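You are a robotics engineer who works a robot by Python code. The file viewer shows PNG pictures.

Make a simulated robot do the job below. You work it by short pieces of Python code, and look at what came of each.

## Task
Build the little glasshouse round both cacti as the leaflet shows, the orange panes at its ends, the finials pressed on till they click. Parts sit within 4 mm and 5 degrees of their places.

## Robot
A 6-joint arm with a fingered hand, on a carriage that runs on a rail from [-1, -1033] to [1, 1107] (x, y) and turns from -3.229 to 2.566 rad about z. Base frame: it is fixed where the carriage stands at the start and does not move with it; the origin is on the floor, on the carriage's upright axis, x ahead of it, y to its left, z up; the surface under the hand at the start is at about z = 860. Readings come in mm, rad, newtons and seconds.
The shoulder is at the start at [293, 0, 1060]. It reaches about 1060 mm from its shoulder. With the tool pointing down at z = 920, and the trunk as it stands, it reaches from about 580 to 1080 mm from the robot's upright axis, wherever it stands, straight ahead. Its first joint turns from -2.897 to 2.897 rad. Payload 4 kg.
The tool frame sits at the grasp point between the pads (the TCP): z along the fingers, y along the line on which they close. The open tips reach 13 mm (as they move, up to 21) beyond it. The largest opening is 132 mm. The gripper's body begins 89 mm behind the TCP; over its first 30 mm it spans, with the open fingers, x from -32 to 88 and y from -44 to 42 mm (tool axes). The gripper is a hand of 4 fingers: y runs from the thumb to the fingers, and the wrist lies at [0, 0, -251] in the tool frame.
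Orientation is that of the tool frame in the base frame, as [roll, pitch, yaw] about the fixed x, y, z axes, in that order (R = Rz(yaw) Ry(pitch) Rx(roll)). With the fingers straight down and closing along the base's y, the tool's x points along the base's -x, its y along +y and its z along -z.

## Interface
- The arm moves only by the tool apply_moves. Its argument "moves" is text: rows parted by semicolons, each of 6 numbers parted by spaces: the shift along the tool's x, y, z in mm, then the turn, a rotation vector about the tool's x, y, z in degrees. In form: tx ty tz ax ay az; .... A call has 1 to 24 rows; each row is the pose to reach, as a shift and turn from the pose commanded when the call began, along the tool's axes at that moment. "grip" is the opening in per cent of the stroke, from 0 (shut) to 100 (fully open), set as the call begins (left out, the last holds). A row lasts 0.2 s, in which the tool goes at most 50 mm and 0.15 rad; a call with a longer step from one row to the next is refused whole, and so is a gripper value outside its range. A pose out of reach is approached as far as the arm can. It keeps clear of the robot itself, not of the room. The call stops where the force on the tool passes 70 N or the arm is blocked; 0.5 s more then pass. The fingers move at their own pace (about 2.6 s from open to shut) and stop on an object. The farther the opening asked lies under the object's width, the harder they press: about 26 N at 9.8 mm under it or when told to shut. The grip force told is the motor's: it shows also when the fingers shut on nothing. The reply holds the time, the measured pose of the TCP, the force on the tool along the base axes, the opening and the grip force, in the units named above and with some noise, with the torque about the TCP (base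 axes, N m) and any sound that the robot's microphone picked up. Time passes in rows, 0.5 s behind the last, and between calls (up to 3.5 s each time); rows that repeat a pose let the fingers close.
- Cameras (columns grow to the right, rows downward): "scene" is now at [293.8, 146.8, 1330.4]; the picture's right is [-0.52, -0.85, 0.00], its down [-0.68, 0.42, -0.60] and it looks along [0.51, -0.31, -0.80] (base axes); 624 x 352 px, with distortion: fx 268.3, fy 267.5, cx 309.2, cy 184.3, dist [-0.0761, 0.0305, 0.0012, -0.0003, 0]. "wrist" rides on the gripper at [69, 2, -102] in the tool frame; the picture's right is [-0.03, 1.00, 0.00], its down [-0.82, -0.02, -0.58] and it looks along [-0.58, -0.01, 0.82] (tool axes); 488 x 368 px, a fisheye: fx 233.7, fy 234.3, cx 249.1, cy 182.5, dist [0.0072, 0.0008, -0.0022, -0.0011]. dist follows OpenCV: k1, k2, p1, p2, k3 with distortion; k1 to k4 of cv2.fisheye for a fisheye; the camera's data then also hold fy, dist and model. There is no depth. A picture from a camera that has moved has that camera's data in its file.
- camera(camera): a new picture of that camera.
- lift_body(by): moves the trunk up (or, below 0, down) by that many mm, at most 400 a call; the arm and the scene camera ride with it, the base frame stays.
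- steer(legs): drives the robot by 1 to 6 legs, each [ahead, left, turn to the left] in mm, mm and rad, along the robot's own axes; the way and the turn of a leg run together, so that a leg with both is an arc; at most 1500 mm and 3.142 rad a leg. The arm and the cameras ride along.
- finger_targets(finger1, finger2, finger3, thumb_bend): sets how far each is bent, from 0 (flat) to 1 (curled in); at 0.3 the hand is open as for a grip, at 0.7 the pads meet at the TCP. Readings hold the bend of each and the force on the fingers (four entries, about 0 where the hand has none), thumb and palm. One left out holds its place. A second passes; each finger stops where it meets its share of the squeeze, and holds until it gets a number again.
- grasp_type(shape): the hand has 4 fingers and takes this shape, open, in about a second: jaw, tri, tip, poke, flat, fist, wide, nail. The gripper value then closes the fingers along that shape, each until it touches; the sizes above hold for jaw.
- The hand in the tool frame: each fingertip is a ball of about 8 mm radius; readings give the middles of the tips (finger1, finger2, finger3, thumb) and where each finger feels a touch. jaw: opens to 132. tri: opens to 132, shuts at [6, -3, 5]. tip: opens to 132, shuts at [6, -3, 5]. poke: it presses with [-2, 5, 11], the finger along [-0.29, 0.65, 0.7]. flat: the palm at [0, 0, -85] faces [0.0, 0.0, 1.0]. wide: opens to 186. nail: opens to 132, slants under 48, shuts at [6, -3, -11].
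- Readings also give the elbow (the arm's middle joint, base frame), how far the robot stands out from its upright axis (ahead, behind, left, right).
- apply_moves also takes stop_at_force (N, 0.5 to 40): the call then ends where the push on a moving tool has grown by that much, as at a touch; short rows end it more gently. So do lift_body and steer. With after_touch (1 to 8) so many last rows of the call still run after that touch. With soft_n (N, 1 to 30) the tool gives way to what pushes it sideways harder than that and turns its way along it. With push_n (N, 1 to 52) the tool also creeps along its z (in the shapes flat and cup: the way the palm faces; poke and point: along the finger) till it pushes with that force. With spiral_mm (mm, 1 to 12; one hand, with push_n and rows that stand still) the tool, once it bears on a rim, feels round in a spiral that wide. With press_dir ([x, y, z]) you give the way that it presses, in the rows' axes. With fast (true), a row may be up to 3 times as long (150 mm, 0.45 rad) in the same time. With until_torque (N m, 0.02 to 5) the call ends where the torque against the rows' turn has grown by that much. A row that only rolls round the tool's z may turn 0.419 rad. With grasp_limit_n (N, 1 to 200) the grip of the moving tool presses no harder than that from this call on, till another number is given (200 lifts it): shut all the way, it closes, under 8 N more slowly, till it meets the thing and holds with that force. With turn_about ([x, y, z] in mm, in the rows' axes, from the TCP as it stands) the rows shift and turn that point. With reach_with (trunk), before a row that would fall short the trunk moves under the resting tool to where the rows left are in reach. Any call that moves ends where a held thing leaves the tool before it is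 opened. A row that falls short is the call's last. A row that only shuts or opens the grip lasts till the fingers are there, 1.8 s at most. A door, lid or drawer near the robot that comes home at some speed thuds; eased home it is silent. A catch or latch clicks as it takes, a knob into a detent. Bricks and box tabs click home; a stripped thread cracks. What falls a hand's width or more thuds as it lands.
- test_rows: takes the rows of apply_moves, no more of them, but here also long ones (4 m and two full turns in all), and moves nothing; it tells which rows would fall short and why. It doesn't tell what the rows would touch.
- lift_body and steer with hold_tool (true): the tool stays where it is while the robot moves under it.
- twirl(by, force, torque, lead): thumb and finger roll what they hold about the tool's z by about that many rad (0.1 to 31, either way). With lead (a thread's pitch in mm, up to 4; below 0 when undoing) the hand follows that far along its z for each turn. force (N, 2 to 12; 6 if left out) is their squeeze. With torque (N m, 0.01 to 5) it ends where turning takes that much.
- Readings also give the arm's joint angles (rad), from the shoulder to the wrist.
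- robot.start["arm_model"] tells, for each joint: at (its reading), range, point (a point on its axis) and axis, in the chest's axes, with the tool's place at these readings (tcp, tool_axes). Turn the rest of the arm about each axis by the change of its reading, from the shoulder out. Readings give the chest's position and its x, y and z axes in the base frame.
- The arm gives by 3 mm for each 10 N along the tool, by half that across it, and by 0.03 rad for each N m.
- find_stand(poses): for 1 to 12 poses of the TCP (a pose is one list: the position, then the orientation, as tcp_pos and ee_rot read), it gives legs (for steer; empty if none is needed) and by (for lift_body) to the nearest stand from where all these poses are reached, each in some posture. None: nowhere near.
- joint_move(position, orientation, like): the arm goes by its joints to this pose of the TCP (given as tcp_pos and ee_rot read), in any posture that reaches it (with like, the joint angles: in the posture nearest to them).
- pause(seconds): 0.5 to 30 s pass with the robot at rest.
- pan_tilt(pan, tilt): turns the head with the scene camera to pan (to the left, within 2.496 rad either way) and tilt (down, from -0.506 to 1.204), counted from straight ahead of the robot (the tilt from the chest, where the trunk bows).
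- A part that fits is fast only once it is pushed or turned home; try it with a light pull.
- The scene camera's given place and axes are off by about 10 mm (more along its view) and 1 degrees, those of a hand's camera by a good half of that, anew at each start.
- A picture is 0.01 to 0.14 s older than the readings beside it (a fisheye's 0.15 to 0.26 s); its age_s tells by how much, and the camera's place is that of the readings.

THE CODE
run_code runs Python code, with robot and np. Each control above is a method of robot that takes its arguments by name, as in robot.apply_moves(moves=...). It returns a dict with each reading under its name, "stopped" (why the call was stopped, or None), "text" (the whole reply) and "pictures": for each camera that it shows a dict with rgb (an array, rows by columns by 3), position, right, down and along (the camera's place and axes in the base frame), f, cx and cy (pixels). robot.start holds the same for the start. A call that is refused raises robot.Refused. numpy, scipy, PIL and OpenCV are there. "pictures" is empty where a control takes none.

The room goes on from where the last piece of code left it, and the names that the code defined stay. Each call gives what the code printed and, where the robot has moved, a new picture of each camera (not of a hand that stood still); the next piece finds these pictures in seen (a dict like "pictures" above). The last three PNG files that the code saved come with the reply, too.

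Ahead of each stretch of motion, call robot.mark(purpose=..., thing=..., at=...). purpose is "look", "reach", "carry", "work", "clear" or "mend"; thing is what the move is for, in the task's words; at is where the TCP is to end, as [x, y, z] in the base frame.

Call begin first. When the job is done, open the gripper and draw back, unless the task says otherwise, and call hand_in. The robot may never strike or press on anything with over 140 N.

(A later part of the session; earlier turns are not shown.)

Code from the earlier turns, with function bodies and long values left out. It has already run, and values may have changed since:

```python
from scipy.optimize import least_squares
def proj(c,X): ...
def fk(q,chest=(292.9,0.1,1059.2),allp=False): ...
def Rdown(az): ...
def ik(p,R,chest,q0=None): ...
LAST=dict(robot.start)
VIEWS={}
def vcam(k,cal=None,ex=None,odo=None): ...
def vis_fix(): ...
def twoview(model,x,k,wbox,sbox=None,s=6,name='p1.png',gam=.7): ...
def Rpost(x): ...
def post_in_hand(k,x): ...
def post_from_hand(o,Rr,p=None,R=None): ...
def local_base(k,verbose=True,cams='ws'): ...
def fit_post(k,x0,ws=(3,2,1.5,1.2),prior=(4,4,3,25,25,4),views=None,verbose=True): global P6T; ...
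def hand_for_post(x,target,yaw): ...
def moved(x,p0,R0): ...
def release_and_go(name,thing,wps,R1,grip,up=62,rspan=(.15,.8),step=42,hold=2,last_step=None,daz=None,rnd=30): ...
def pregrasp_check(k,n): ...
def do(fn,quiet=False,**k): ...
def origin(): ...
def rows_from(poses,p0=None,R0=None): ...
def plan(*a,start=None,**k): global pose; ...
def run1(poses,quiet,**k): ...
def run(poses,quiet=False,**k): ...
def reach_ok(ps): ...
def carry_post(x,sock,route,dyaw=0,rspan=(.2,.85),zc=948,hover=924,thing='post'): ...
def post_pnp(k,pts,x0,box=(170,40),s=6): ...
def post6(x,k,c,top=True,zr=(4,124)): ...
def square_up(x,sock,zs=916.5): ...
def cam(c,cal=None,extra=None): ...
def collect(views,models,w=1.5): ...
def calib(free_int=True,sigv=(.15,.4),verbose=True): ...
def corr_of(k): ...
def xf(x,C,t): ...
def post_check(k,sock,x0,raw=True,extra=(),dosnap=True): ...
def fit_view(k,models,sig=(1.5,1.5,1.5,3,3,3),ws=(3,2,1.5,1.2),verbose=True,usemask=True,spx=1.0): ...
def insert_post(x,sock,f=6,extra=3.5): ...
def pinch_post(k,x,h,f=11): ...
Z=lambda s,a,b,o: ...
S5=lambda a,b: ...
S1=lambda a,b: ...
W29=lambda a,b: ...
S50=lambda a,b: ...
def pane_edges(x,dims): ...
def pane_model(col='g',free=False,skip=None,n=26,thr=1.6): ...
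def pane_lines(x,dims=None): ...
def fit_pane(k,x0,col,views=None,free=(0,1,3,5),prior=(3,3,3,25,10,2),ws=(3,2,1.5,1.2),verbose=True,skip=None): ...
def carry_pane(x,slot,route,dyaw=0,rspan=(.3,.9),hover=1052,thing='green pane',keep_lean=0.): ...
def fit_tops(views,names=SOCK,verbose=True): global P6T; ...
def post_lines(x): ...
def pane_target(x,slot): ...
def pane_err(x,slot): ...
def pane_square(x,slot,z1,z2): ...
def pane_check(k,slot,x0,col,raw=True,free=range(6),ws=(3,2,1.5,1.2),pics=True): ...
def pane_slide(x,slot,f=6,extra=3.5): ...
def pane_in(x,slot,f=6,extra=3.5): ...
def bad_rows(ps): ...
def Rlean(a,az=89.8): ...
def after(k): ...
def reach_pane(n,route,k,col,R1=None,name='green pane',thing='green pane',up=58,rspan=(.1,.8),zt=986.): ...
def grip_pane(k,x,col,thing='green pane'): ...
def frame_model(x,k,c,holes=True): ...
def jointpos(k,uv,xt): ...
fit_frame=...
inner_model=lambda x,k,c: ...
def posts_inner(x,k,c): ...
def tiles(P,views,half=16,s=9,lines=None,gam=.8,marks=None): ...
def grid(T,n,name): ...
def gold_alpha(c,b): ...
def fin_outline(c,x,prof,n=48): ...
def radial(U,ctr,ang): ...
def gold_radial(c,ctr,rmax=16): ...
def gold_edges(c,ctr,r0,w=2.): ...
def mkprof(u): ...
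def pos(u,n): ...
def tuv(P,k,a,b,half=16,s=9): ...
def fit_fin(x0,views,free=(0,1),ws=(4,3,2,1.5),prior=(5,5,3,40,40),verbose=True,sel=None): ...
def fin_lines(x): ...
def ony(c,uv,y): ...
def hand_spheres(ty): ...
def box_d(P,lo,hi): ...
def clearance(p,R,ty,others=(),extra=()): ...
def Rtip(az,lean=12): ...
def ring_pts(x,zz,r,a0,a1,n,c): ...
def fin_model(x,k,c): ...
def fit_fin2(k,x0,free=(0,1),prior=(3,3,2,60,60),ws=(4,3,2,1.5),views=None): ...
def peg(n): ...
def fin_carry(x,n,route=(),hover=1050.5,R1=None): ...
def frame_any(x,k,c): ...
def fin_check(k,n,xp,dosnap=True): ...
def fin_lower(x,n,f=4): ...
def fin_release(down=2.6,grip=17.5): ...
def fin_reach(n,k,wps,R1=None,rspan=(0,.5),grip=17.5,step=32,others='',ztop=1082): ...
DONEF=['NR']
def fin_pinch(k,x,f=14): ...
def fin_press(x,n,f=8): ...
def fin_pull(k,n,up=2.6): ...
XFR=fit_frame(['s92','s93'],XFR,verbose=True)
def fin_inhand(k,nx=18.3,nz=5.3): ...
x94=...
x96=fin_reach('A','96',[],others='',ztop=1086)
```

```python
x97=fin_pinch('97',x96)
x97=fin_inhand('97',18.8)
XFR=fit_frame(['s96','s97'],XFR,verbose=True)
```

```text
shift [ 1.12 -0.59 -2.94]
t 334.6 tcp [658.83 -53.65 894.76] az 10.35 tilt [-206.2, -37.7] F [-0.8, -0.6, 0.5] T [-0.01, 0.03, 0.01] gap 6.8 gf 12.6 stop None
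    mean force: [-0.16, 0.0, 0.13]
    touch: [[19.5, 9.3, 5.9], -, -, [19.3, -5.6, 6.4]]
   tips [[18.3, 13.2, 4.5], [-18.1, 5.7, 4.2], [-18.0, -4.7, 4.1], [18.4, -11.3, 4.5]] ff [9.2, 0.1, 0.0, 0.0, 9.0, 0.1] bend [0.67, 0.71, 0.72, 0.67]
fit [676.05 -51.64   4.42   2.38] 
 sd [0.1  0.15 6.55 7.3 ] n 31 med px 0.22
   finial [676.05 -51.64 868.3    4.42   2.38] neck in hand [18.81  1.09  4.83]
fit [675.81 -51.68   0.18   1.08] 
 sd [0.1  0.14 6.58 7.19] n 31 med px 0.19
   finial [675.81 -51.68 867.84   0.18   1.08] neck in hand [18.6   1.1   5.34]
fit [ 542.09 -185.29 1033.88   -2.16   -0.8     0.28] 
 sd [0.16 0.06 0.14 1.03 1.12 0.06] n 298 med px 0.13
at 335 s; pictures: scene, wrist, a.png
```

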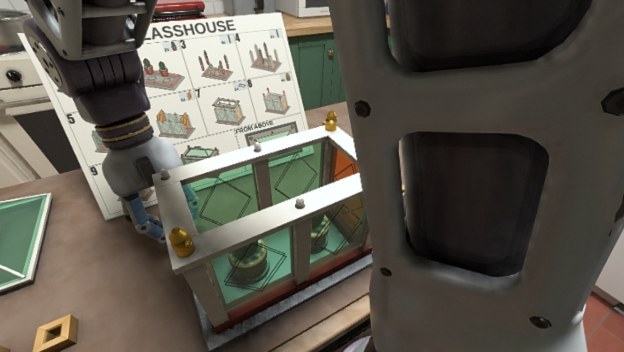

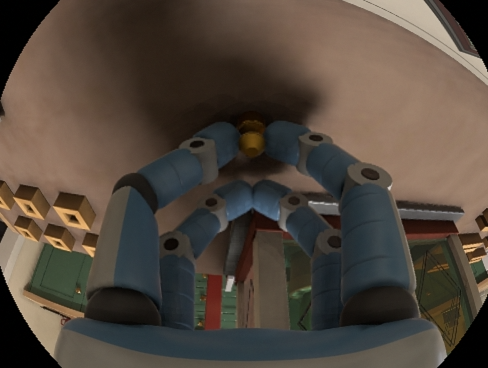

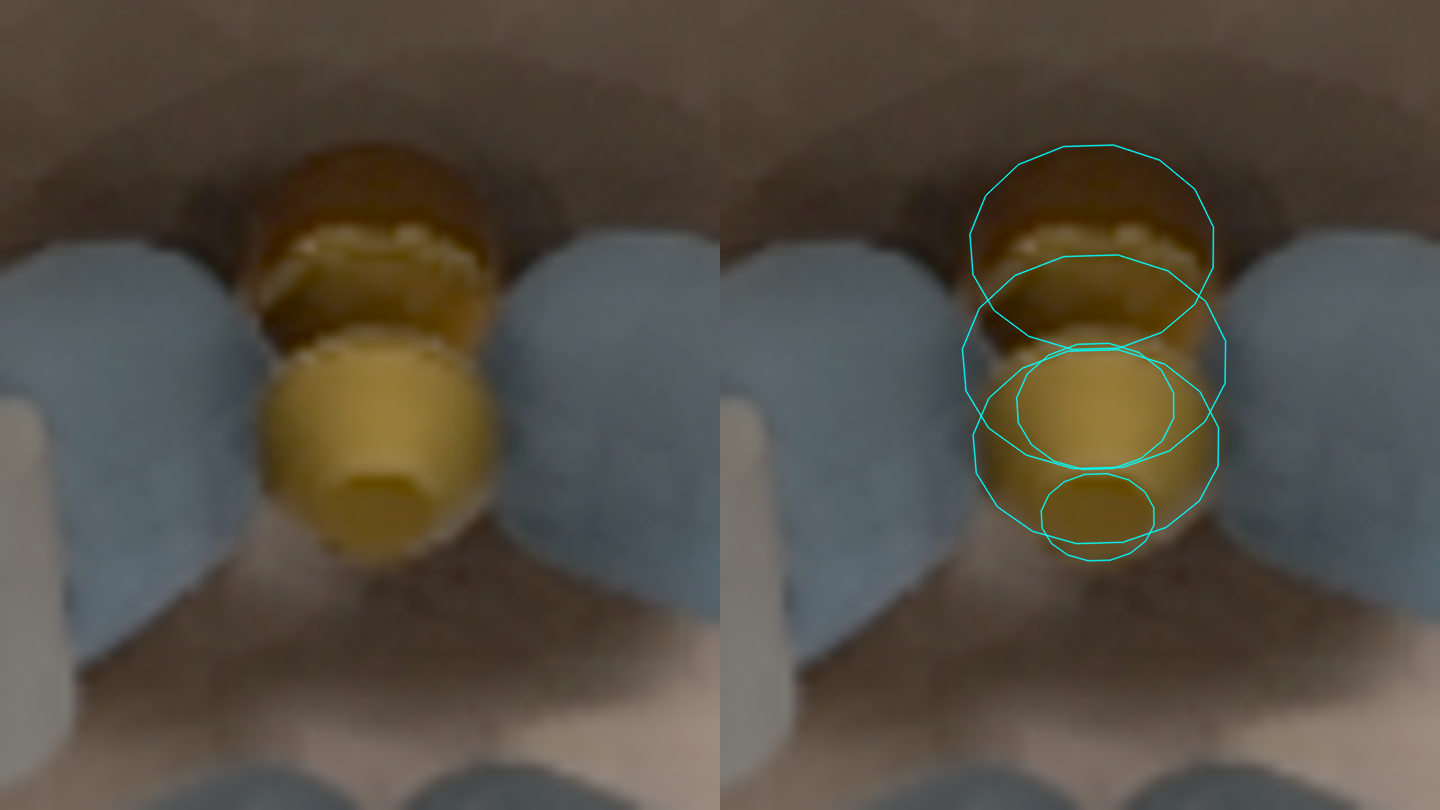

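```python
import inspect
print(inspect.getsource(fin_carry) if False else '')
xp=fin_carry(x97*[1,1,1,.3,.3],'FL',hover=1052)
x=fin_check('98','FL',xp)
print(xp,x)
```

```text
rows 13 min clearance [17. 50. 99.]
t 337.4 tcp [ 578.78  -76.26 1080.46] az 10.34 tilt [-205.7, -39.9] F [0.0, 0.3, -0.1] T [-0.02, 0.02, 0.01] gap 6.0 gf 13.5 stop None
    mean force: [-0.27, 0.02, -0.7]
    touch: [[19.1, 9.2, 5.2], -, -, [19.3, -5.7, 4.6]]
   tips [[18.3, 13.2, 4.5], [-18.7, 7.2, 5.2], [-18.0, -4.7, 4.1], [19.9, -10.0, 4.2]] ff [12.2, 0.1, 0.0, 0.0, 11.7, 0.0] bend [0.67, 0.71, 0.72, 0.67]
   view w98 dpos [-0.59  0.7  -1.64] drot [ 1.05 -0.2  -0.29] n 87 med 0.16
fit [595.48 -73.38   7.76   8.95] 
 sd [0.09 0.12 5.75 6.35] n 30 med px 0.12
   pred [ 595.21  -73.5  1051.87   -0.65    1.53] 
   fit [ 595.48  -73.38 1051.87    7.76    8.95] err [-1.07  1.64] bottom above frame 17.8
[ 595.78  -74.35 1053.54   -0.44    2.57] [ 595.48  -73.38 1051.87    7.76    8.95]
at 337 s; pictures: scene, wrist, a.png, b.png
```

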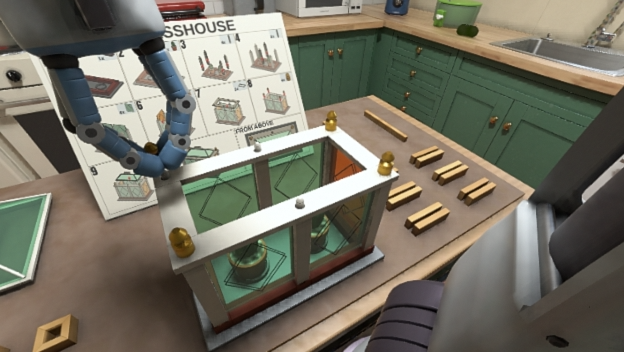

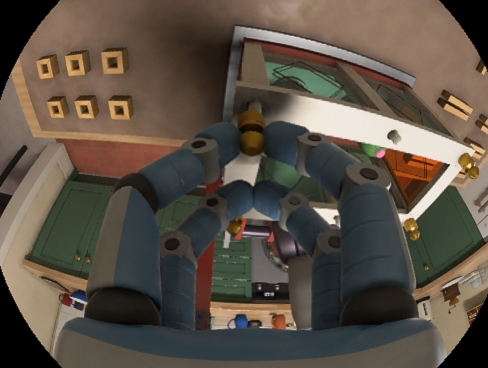

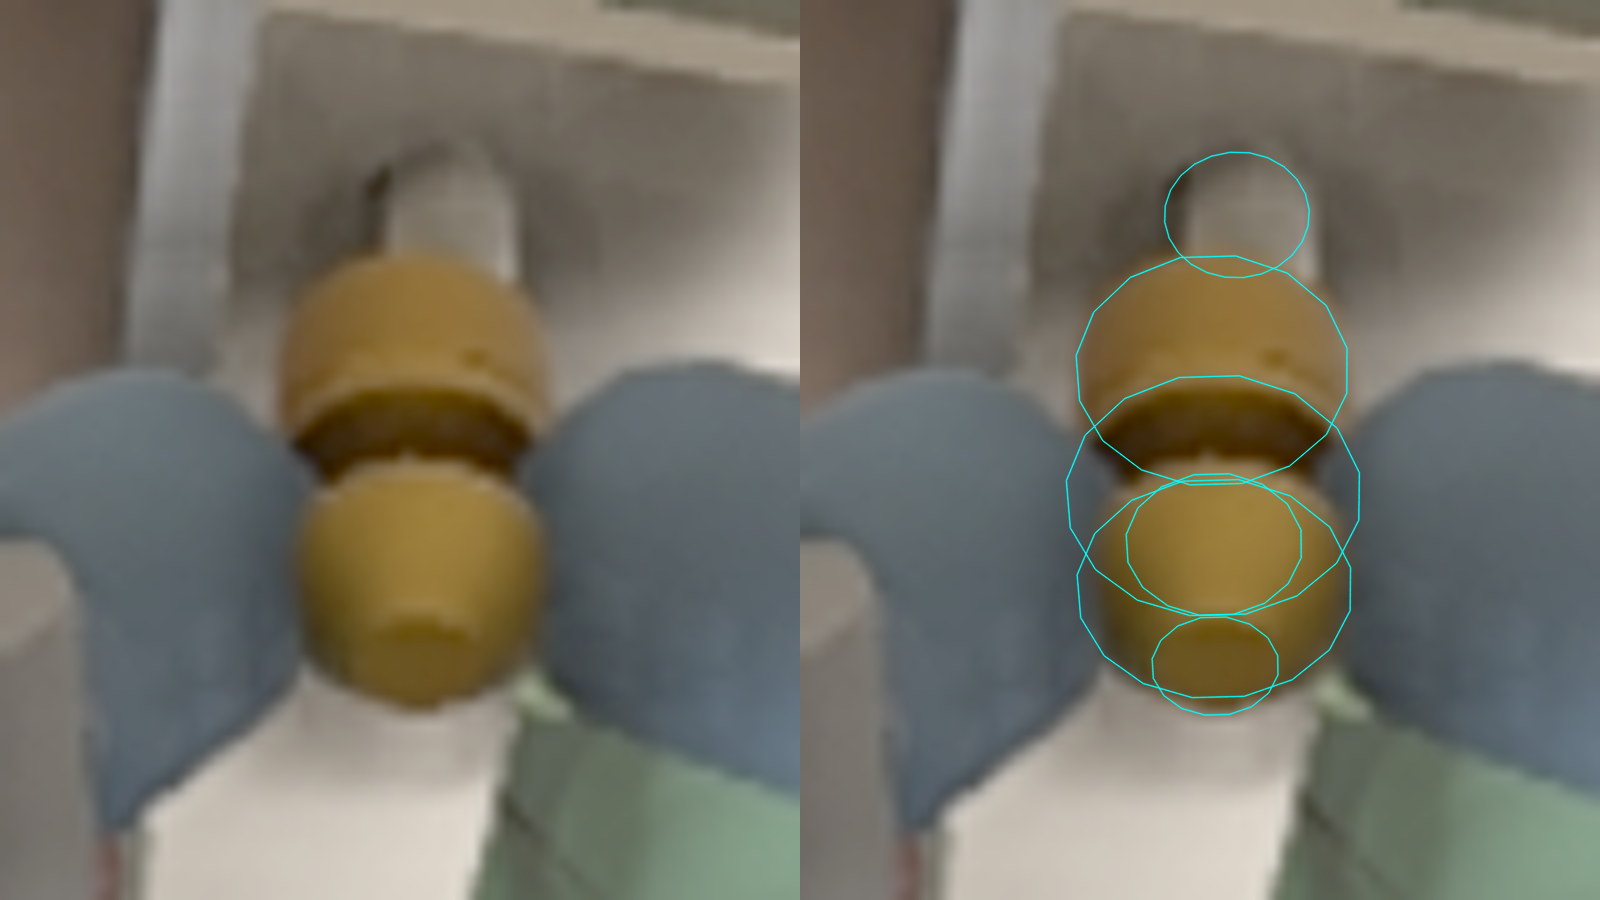

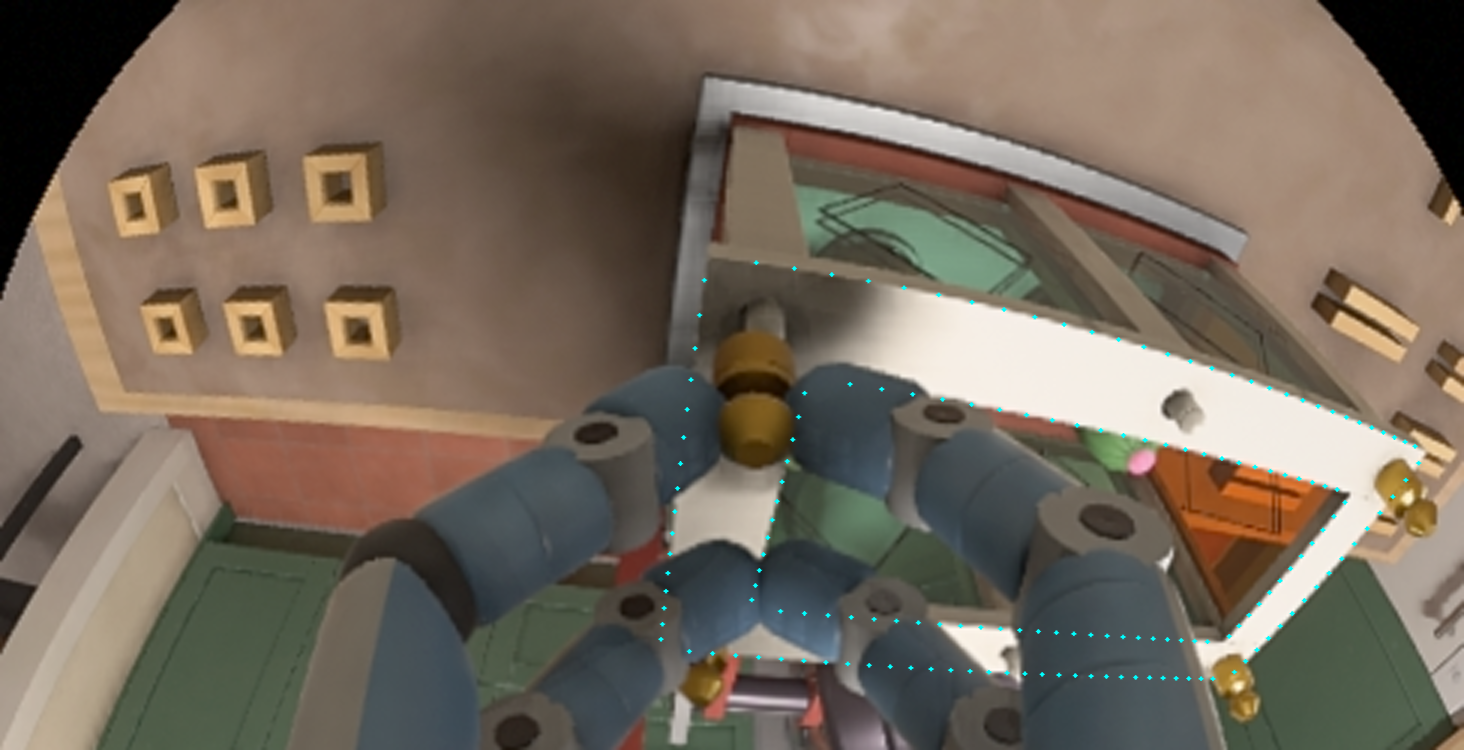

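```python
xq,r=fin_press(x,'FL')
```

```text
t 339.3 tcp [ 580.27  -77.48 1060.72] az 10.18 tilt [-204.6, -37.9] F [-0.2, -0.5, 7.2] T [0.01, -0.11, -0.04] gap 6.5 gf 14.3 stop None
    touch: [[19.3, 9.3, 5.0], -, -, [18.8, -5.5, 5.1]]
    heard: snap
   tips [[18.3, 13.2, 4.5], [-18.7, 7.2, 5.2], [-18.0, -4.7, 4.1], [19.9, -10.0, 4.2]] ff [15.3, 0.0, 0.1, 0.0, 14.6, 0.0] bend [0.68, 0.71, 0.72, 0.67]
   now [ 597.01  -74.61 1032.16    6.52    7.49] above frame -1.9 heard: snap
at 339 s; pictures: scene, wrist
```

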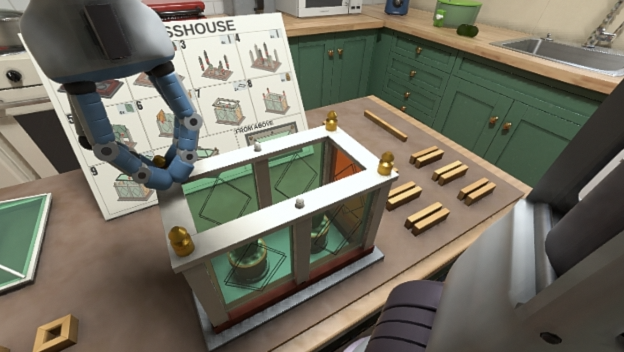

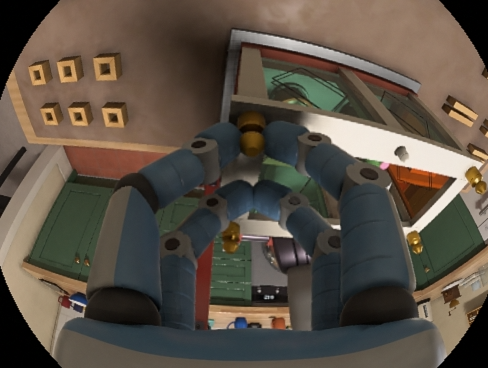

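```python
fin_pull('99','FL')
```

```text
t 340.0 tcp [ 580.97  -78.42 1062.66] az 9.77 tilt [-205.0, -38.2] F [0.3, 0.1, -1.6] T [0.03, 0.03, 0.04] gap 6.4 gf 14.5 stop None
    mean force: [0.26, -0.04, -1.02]
    touch: [[18.7, 9.7, 4.9], -, -, [19.2, -6.2, 4.8]]
   tips [[18.3, 13.2, 4.5], [-18.7, 7.2, 5.2], [-18.0, -4.7, 4.1], [19.9, -10.0, 4.2]] ff [12.7, 0.0, 0.0, 0.0, 12.5, 0.0] bend [0.68, 0.71, 0.72, 0.67]
   hand moved [ 0.7  -0.94  1.93]
   990 [ 543.12 -185.78 1033.57   -3.91    0.21   -0.12] FL corner z 1033.76
   991 [ 542.86 -185.86 1033.84   -5.49   -1.13   -0.09] FL corner z 1034.27
at 340 s; pictures: scene, wrist
```

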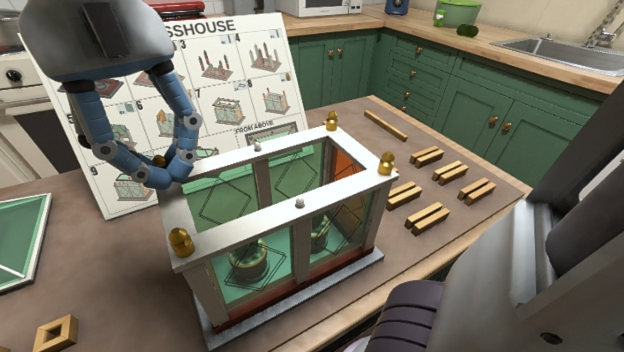

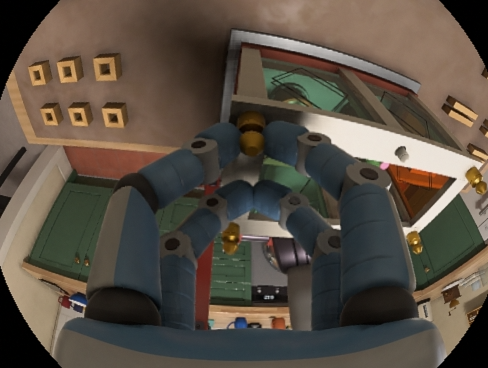

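```python
import inspect
T=tiles([772,190,900],['s6','s19','s41','s44','s49','w42','w43','w46','w47','w71'],half=60,s=4,gam=.9)
print(len(T)); grid(T,3,'a.png')
for k in VIEWS:
    c=vcam(k); u=proj(c,np.array([[772,190,900.]]))[0]; H_,W_=c['rgb'].shape[:2]
    if 20<u[0]<W_-20 and 20<u[1]<H_-20 and (np.array([772,190,900])-c['position'])@c['along']>0: print(k,np.round(c['position']),np.round(u),end=' | ')
```

```text
9
s0 [ 288.  140. 1327.] [166. 156.] | w0 [ 672. -102. 1225.] [420. 119.] | w1 [ 510.  -95. 1245.] [388. 187.] | s1 [ 288.  140. 1327.] [166. 156.] | w2 [ 484.  -11. 1284.] [294. 209.] | s2 [ 288.  140. 1327.] [166. 156.] | w3 [ 484.  -13. 1135.] [306. 264.] | s3 [ 315.  140. 1178.] [135. 106.] | w4 [ 481.   -5. 1004.] [311. 336.] | s4 [ 314.  140. 1178.] [135. 106.] | w5 [ 447.  -16. 1163.] [127. 236.] | w6 [ 447.  -16. 1163.] [127. 235.] | s6 [ 334. -109. 1215.] [232. 100.] | w7 [ 447.  -18. 1009.] [ 98. 309.] | s7 [ 334. -109. 1215.] [232. 100.] | w8 [ 447.  -18. 1009.] [ 98. 308.] | s8 [ 334. -109. 1215.] [232. 100.] | s9 [ 334. -109. 1214.] [232. 100.] | s10 [ 334. -109. 1215.] [232. 100.] | w11 [ 473.  205. 1186.] [292. 224.] | s11 [ 334. -109. 1215.] [232. 100.] | w12 [ 474.  417. 1187.] [183. 247.] | s12 [ 333.  103. 1215.] [328. 119.] | w13 [ 507.  400. 1104.] [347. 262.] | s13 [ 333.  104. 1215.] [328. 119.] | w14 [ 510.  400. 1008.] [361. 316.] | s14 [ 333.  104. 1215.] [328. 119.] | w15 [ 511.  401. 1004.] [363. 318.] | s16 [ 334.  -26. 1214.] [267. 107.] | s17 [ 334.  -27. 1215.] [267. 107.] | s18 [ 334.  -27. 1215.] [267. 107.] | s19 [ 334.  -27. 1214.] [267. 107.] | w20 [ 573.  174. 1169.] [408.  42.] | s20 [ 334.  -27. 1215.] [267. 107.] | w21 [ 569.  156. 1102.] [446.  35.] | s21 [ 334.  -27. 1215.] [267. 107.] | w22 [ 569.  156. 1102.] [446.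  36.] | s22 [ 334.  -27. 1215.] [267. 107.] | w23 [ 569.  156. 1102.] [446.  36.] | s23 [ 334.  -27. 1215.] [267. 107.] | s24 [ 334.  -27. 1215.] [267. 107.] | s25 [ 334.  -27. 1215.] [267. 107.] | s26 [ 334.  -27. 1215.] [267. 107.] | s27 [ 334.  -27. 1214.] [267. 107.] | s28 [ 334.  -27. 1215.] [267. 107.] | s29 [ 334.  -27. 1215.] [267. 107.] | s30 [ 334.  -27. 1215.] [267. 107.] | s31 [ 334.  -27. 1215.] [267. 107.] | s32 [ 334.  -27. 1215.] [267. 107.] | w33 [ 569.  220. 1104.] [440.  91.] | s33 [ 334.  -27. 1215.] [267. 107.] | w34 [ 571.  221. 1104.] [438.  92.] | s34 [ 334.  -27. 1215.] [267. 107.] | w35 [ 571.  221. 1104.] [438.  92.] | s35 [ 334.  -27. 1215.] [267. 107.] | s36 [ 334.  -27. 1215.] [267. 107.] | s37 [ 334.  -27. 1215.] [267. 107.] | w38 [ 496.  287. 1103.] [461. 148.] | s38 [ 334.  -27. 1215.] [267. 107.] | w39 [ 496.  287. 1104.] [461. 148.] | s39 [ 334.  -27. 1215.] [267. 107.] | s40 [ 334.  -27. 1215.] [267. 107.] | s41 [ 334.  -27. 1215.] [267. 107.] | w42 [ 442.  169. 1101.] [271. 280.] | s42 [ 334.  -27. 1215.] [267. 107.] | w43 [ 443.  172. 1101.] [269. 279.] | s43 [ 334.  -27. 1215.] [267. 107.] | s44 [ 334.  -27. 1215.] [267. 107.] | s45 [ 334.  -27. 1215.] [267. 107.] | w46 [ 518.  235. 1104.] [223. 248.] | s46 [ 334.  -27. 1215.] [267. 107.] | w47 [ 516.  234. 1103.] [224. 250.] | s47 [ 334.  -27. 1215.] [267. 107.] | s48 [ 334.  -27. 1215.] [267. 107.] | s49 [ 334.  -27. 1215.] [267. 107.] |
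at 340 s; pictures: a.png
```

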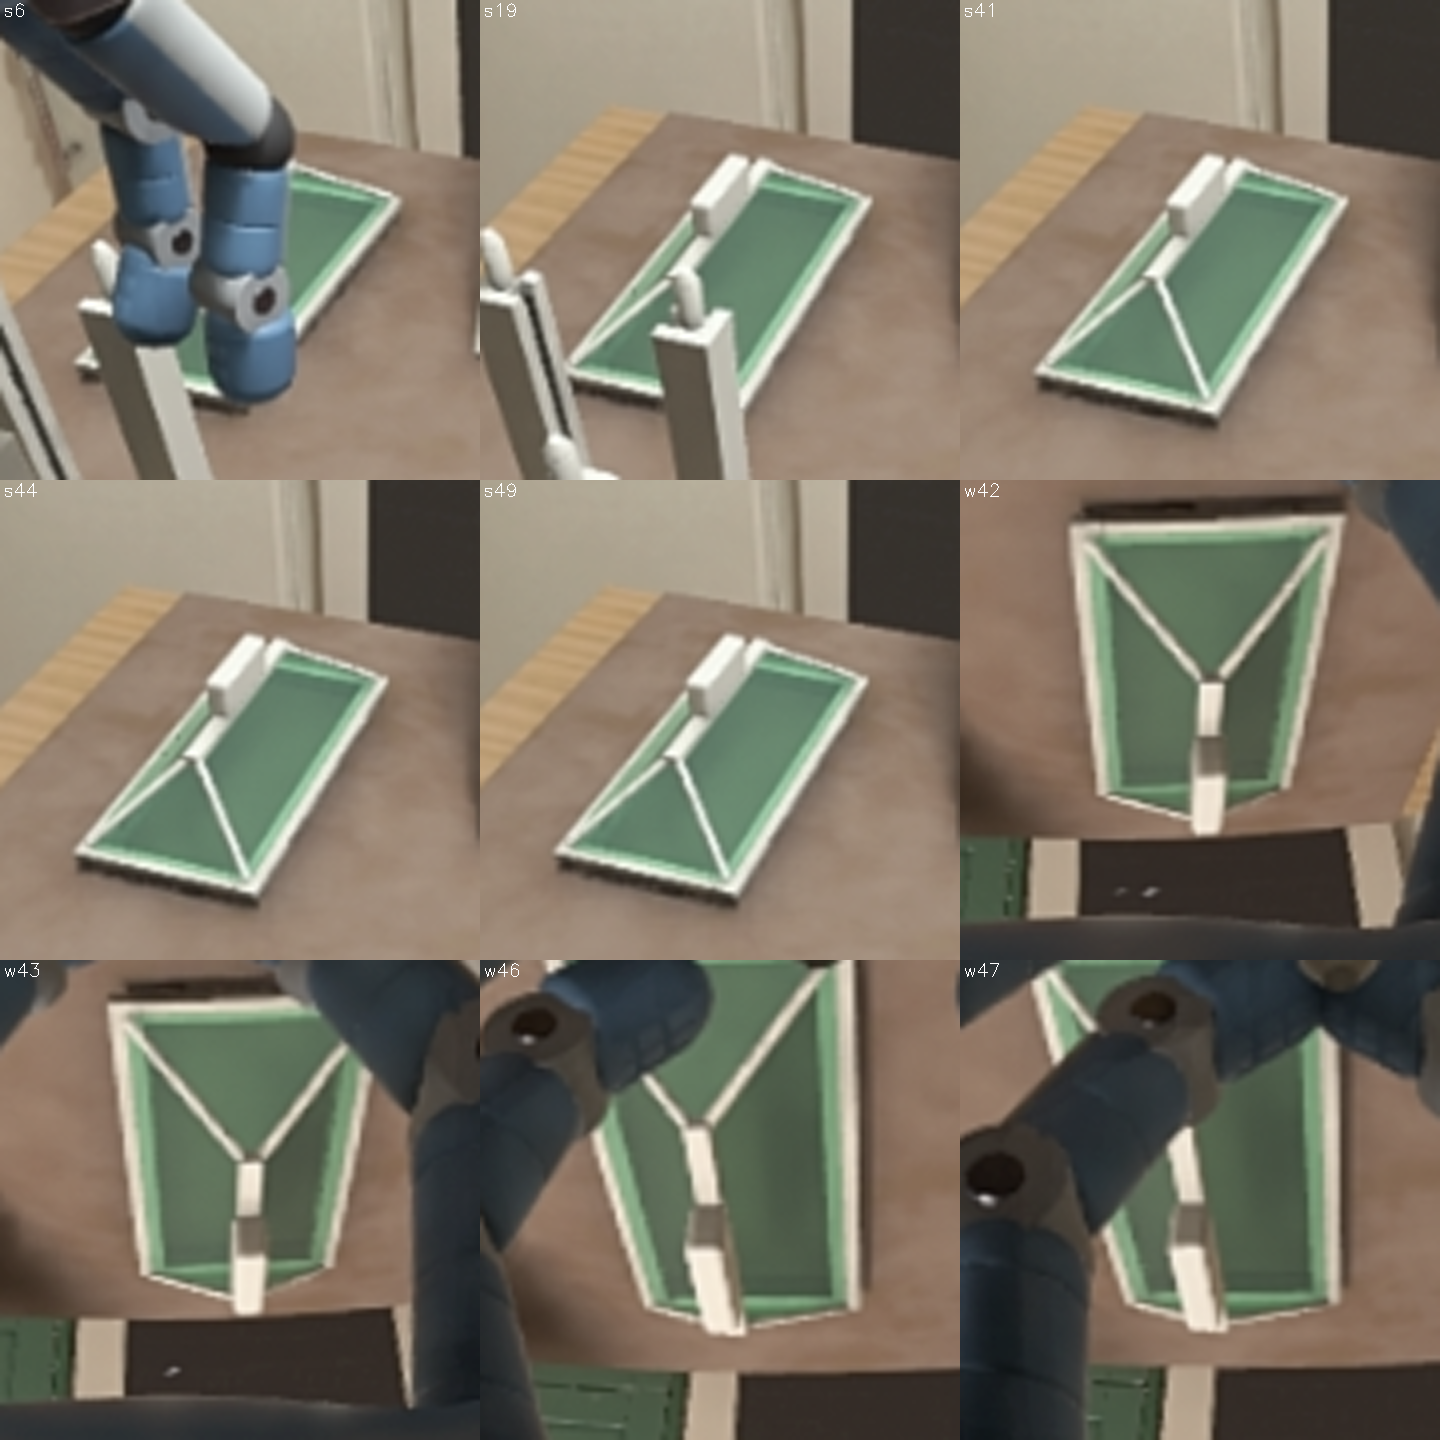

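```python
T=tiles([772,190,900],['s0','s3','s12','s44','w11','w12','w42','w13','w33'],half=44,s=7,gam=.9)
print(len(T)); grid(T,3,'a.png')
```

```text
9
at 340 s; pictures: a.png
```

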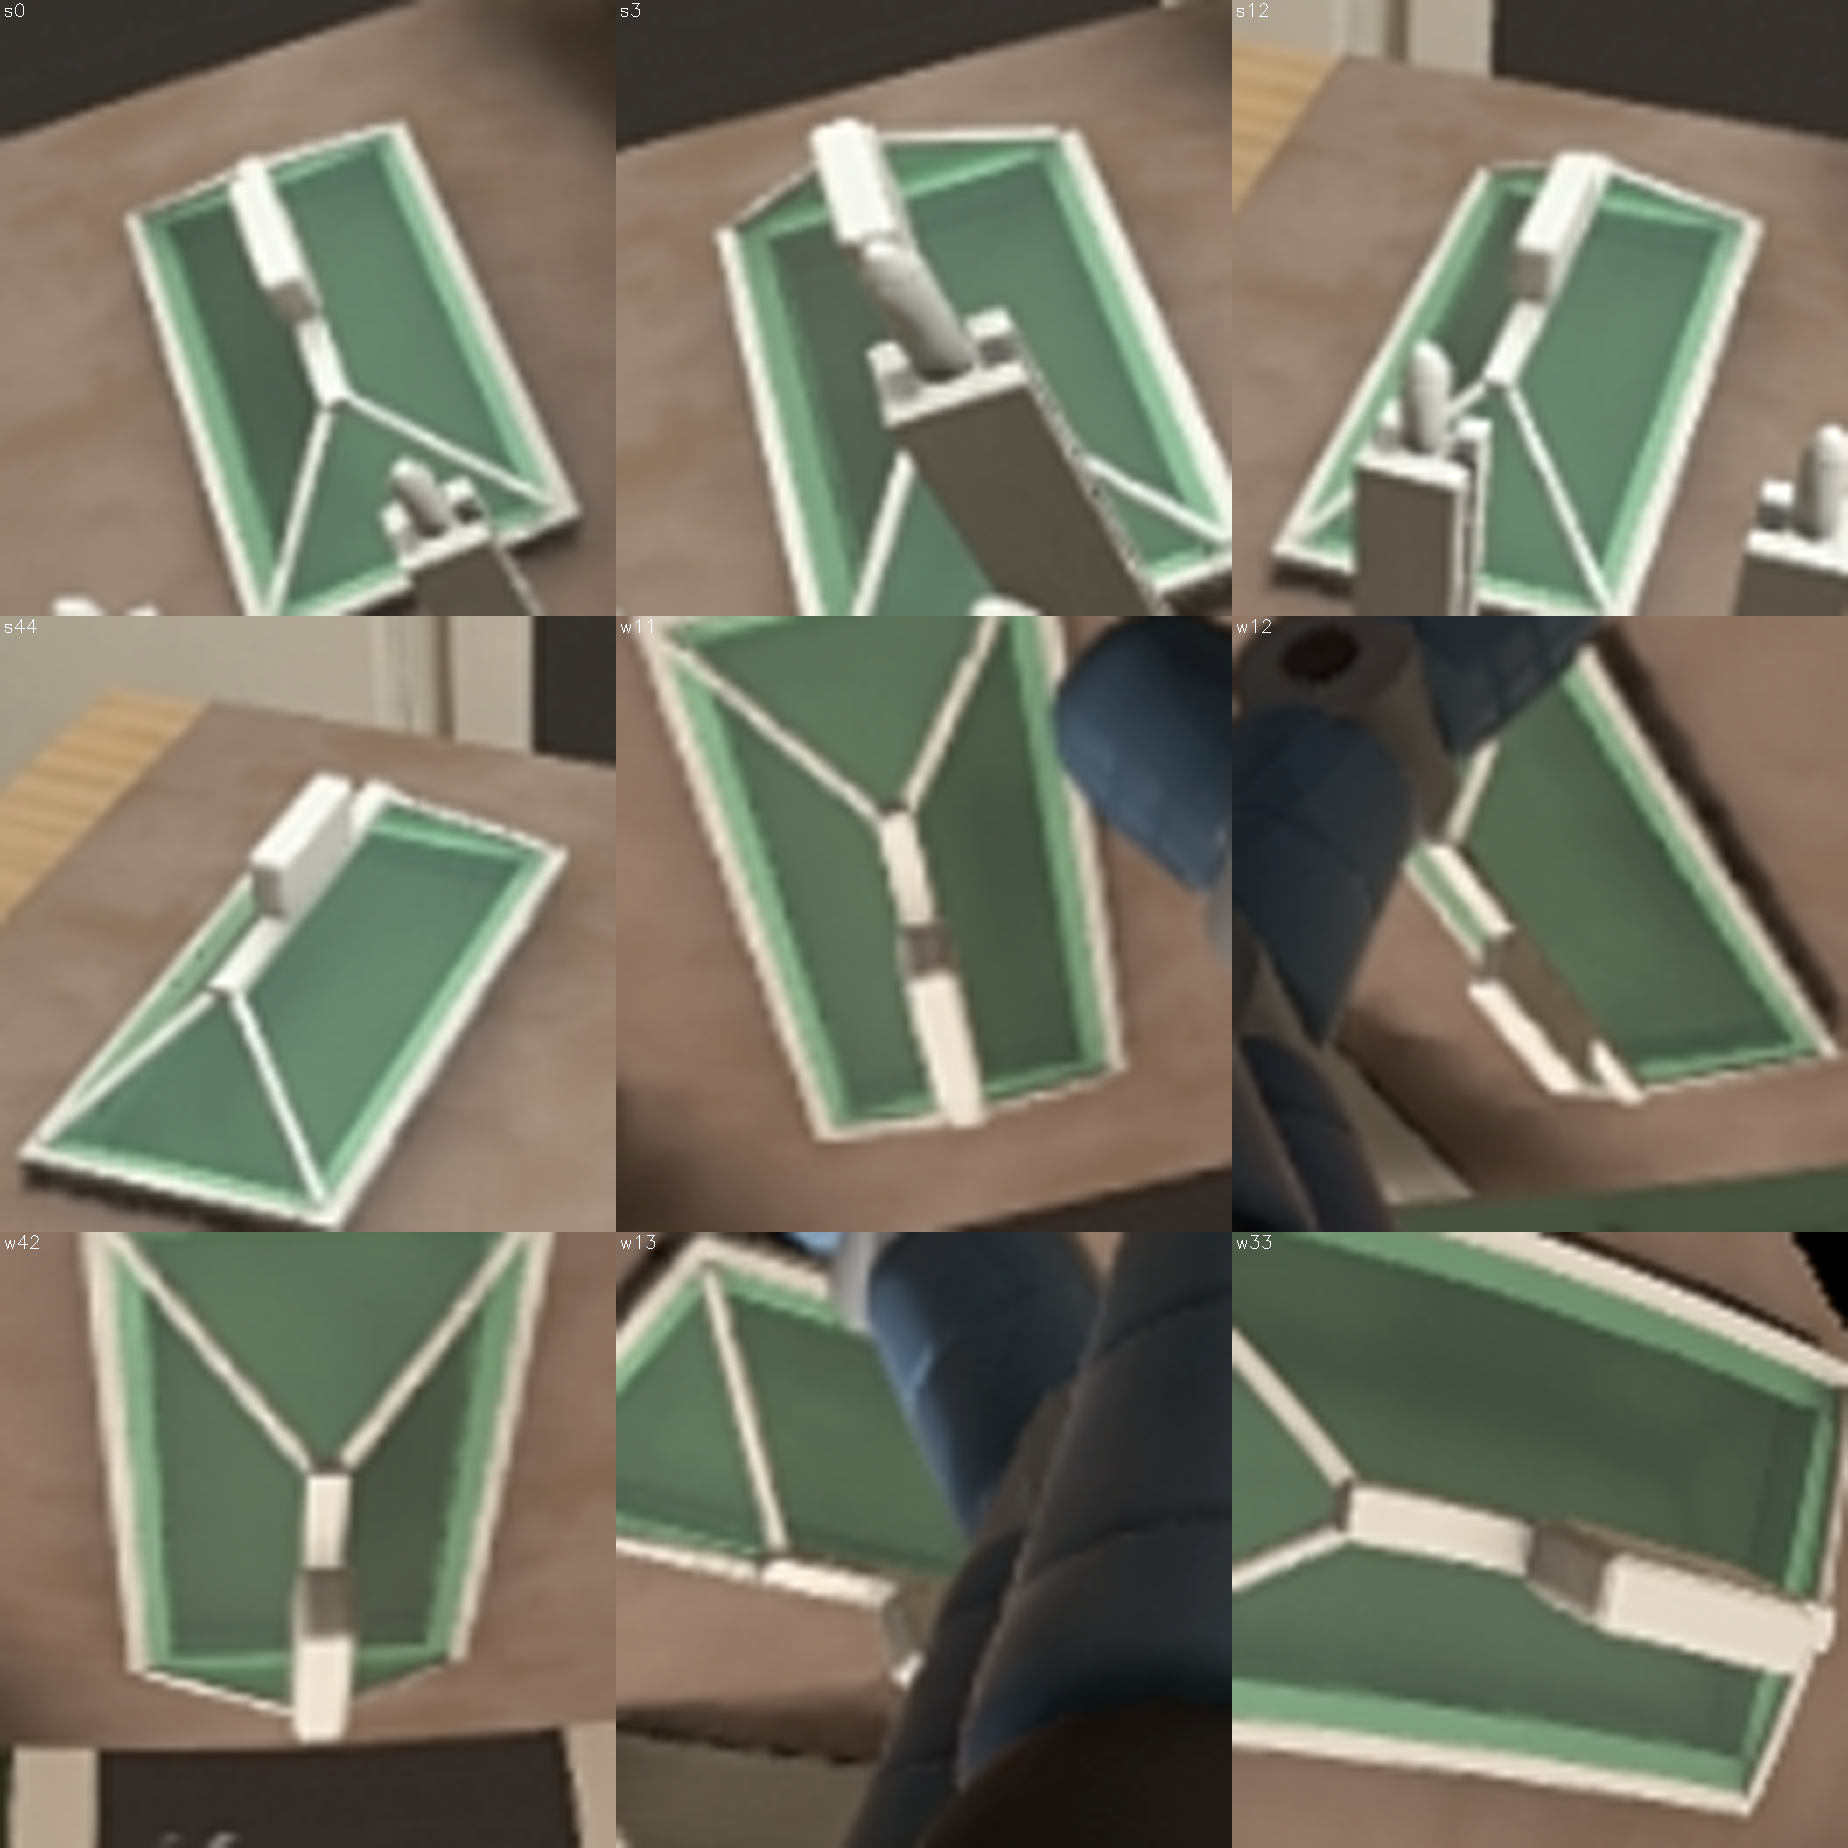

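```python
def org(k,P_=[772,190,900],half=44):
    u=proj(vcam(k),np.array([P_],float))[0]; return (int(u[0])-half,int(u[1])-half)
# local roof axes: u along ridge, v across
# params: X,Y,yaw,a,b,zr, r,rw,zridge, hl,ht,zh
def rp(x,name,su,sv):
    X_,Y_,yw,a,b,zr,r,rw,zg,hl,ht,zh=x
    l={'rim':(su*a,sv*b,zr),'ridge':(su*r,sv*rw,zg),'han':(su*hl,sv*ht,zh)}[name]
    c,s=np.cos(np.radians(yw)),np.sin(np.radians(yw)); return np.array([X_+c*l[0]-s*l[1],Y_+s*l[0]+c*l[1],l[2]])
RO=[('s0',(0,0),[('rim',1,1,126,217),('rim',1,-1,402,121),('rim',-1,-1,580,512),('han',-1,1,272,284),('han',-1,-1,300,277),('han',1,1,232,168),('han',1,-1,257,157),('ridge',-1,1,323,402),('ridge',-1,-1,346,394)]),
('s44',(0,616),[('rim',-1,1,22,1152),('rim',1,-1,567,851),('han',-1,1,252,863),('han',-1,-1,277,868),('han',1,1,323,773),('han',1,-1,349,779),('ridge',-1,1,213,985),('ridge',-1,-1,235,990),('ridge',1,1,369,783),('ridge',1,-1,390,787)]),
('s12',(1232,0),[('rim',-1,1,1273,548),('rim',1,-1,1762,222),('rim',1,1,1483,170),('han',-1,1,1518,250),('han',-1,-1,1549,254)]),
('w42',(0,1232),[('rim',1,-1,130,1667),('rim',1,1,466,1657),('han',-1,-1,297,1638),('han',-1,1,352,1637),('han',1,-1,294,1738),('han',1,1,344,1738),('ridge',-1,-1,307,1474),('ridge',-1,1,349,1474)]),
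('w11',(616,616),[('rim',1,-1,820,1139),('rim',1,1,1126,1068),('han',-1,-1,910,982),('han',-1,1,952,974),('han',1,-1,948,1126),('han',1,1,985,1120),('ridge',-1,-1,880,816),('ridge',-1,1,912,810)]),
('w33',(1232,1232),[('rim',1,1,1749,1814),('han',-1,-1,1614,1556),('han',-1,1,1600,1626),('ridge',-1,-1,1353,1486),('ridge',-1,1,1350,1532)]),
('w12',(1232,616),[('rim',1,1,1838,1054),('rim',-1,1,1590,646),('han',-1,-1,1470,992),('han',-1,1,1490,982)]),
]
def resid(x):
    out=[]
    for k,o,pts in RO:
        c=vcam(k); b=org(k)
        for n,su,sv,a_,b_ in pts: out.append(proj(c,rp(x,n,su,sv)[None])[0]-Z(7,a_-o[0],b_-o[1],b))
    return np.array(out)
s=least_squares(lambda x:resid(x).ravel(),[772,190,0,100,47,881,55,4,920,25,5,940],loss='soft_l1')
xr0=s.x; print(xr0); i=0
r_=resid(xr0)
for k,o,pts in RO:
    print(k,np.round(r_[i:i+len(pts)],1).tolist()); i+=len(pts)
```

```text
[775.07 189.74  -0.66  98.01  47.36 879.13  57.79   2.7  916.32  26.69   3.91 936.81]
s0 [[0.4, 0.2], [0.4, 0.1], [-0.5, -0.8], [-0.5, 0.3], [-0.6, -0.2], [-0.4, 0.9], [-0.2, 1.1], [0.5, 0.0], [-0.1, 0.1]]
s44 [[0.3, -0.4], [0.4, 0.5], [-0.0, -0.2], [0.2, -0.2], [0.9, -0.4], [0.7, -0.7], [0.4, 0.3], [-0.1, 0.1], [1.3, 0.2], [0.6, 0.0]]
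s12 [[0.4, -0.3], [0.3, 0.5], [-0.0, 0.1], [0.3, -0.6], [0.0, -0.3]]
w42 [[0.3, 0.4], [-0.4, -0.0], [2.3, 0.1], [-0.1, -0.1], [1.4, 0.8], [-0.9, 0.6], [1.7, 0.2], [-0.4, 0.0]]
w11 [[-0.1, -0.5], [-0.2, 0.1], [0.6, -0.4], [-0.5, -0.4], [0.3, -1.2], [-0.6, -1.3], [0.5, 0.4], [-0.6, 0.4]]
w33 [[14.1, -62.4], [-2.8, 9.9], [1.1, -8.0], [-0.8, 7.3], [0.6, -4.7]]
w12 [[-0.1, 0.1], [-4.3, -6.9], [-0.3, -0.9], [0.4, 0.1]]
at 340 s; pictures: none, as the robot has not moved
```

```python
RO[5]=('w33',(1232,1232),[('rim',1,-1,1749,1814),('han',-1,1,1614,1556),('han',-1,-1,1600,1626),('ridge',-1,1,1353,1486),('ridge',-1,-1,1350,1532)])
RO[6]=('w12',(1232,616),[('rim',1,1,1838,1054),('han',-1,-1,1470,992),('han',-1,1,1490,982)])
s=least_squares(lambda x:resid(x).ravel(),xr0,loss='soft_l1'); xr0=s.x; print(xr0); i=0
r_=resid(xr0)
for k,o,pts in RO:
    print(k,np.round(r_[i:i+len(pts)],1).tolist()); i+=len(pts)
def roof_lines(x):
    L_=[]
    for n in ('rim','ridge','han'): L_.append([rp(x,n,*q) for q in [(1,1),(1,-1),(-1,-1),(-1,1),(1,1)]])
    return L_
T=tiles([772,190,900],['s0','s12','s44','w11','w42','w33','w46','w20','w38'],half=70,s=4,gam=.9,lines=roof_lines(xr0))
print(len(T)); grid(T,3,'a.png')
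```

```text
[775.43 190.12  -0.49  99.25  47.31 878.59  57.81   3.47 915.84  26.5    4.56 936.56]
s0 [[0.1, 0.1], [0.0, -0.1], [-0.4, -0.4], [-1.0, 0.3], [-0.5, -0.4], [-0.9, 1.1], [-0.1, 1.1], [0.0, 0.2], [0.2, 0.0]]
s44 [[0.1, 0.2], [0.4, 0.3], [-0.3, -0.3], [0.5, -0.2], [0.5, -0.4], [0.9, -0.6], [0.1, 0.3], [0.2, 0.3], [0.8, 0.2], [0.8, 0.2]]
s12 [[0.2, 0.3], [0.1, 0.2], [-0.1, -0.1], [-0.1, -0.7], [0.3, -0.3]]
w42 [[0.7, 0.6], [-0.2, 0.1], [2.0, 0.1], [0.5, -0.1], [1.3, 0.8], [-0.2, 0.5], [1.3, 0.0], [0.3, -0.2]]
w11 [[0.4, -0.3], [0.1, 0.3], [0.5, -0.3], [0.1, -0.4], [0.2, -1.2], [0.0, -1.5], [0.2, 0.4], [-0.0, 0.3]]
w33 [[-0.7, 0.6], [-0.5, 1.1], [-0.6, 0.3], [0.3, 0.8], [-0.5, 1.2]]
w12 [[0.4, 0.2], [-0.3, -0.7], [1.1, 0.1]]
6
at 340 s; pictures: a.png
```

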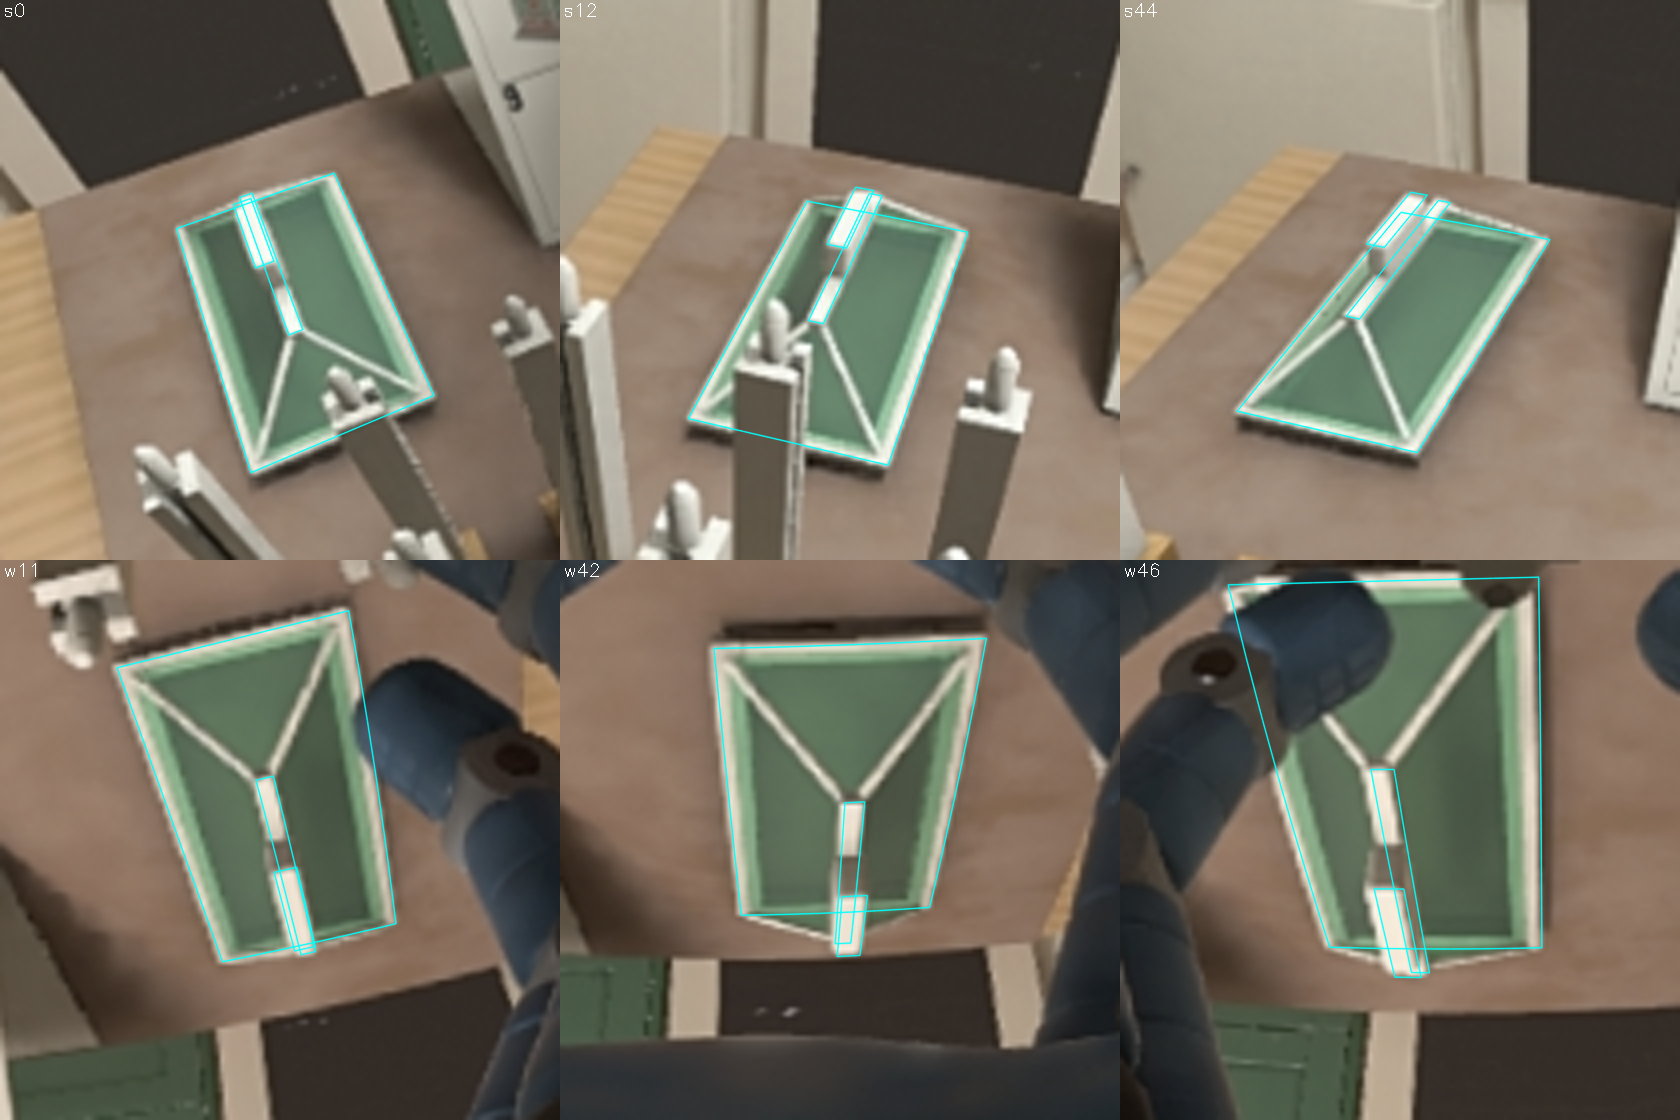

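```python
def arm_clear(p,R,chest=(318.8,-232.7,940.4),q0=None,verbose=True):
    q,e=ik(np.array(p,float),R,chest,q0 if q0 is not None else LAST['joint angles'])
    _,_,pts=fk(q,np.array(chest),True)
    boxes=[(np.array([474.,-310,868]),np.array([611.,-62,1035]))]+[(np.array([X_-8,Y_-8,1034.]),np.array([X_+8,Y_+8,1062.])) for X_ in(487,597) for Y_ in(-295,-75)]
    out=[]
    for i in range(1,6):
        Pn=np.linspace(pts[i],pts[i+1],30); out.append(min(box_d(Pn,lo,hi).min() for lo,hi in boxes))
    if verbose: print('q',q,'err %.2f'%e,'\n pts',np.round(pts[1:]).tolist(),'\n dist',np.round(out))
    return q,out
_=arm_clear([775,190,931],Rdown(0))
_=arm_clear([775,190,931],Rdown(0),chest=(319,-130,940))
_=arm_clear([658,-53,895],Rtip(10))
_=arm_clear([542,-185,1090],Rdown(90))
for k in VIEWS:
    if k[0]=='w' and int(k[1:])>=50 and 'read' in VIEWS[k]:
        r=VIEWS[k]['read']; print(k,r['tcp_pos'],r['joint angles'][:2],end=' | ')
```

```text
Traceback (most recent call last):
  File "code170", line 2, in arm_clear
    q,e=ik(np.array(p,float),R,chest,q0 if q0 is not None else LAST['joint angles'])
        ~~^^^^^^^^^^^^^^^^^^^^^^^^^^^^^^^^^^^^^^^^^^^^^^^^^^^^^^^^^^^^^^^^^^^^^^^^^^
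  File "code3", line 20, in ik
    s=least_squares(f,np.clip(q0[idx],QR[idx,0]+1e-3,QR[idx,1]-1e-3),bounds=(QR[idx,0],QR[idx,1]))
  File "code3", line 18, in f
    q=q0.copy(); q[idx]=v; pp,RR=fk(q,np.array(chest,float))
                                 ~~^^^^^^^^^^^^^^^^^^^^^^^^^
  File "code3", line 7, in fk
    pts.append(T[:3,:3]@PT[i]+T[:3,3]+chest)
                        ~~^^^
KeyError: 0
at 340 s; pictures: none, as the robot has not moved
```

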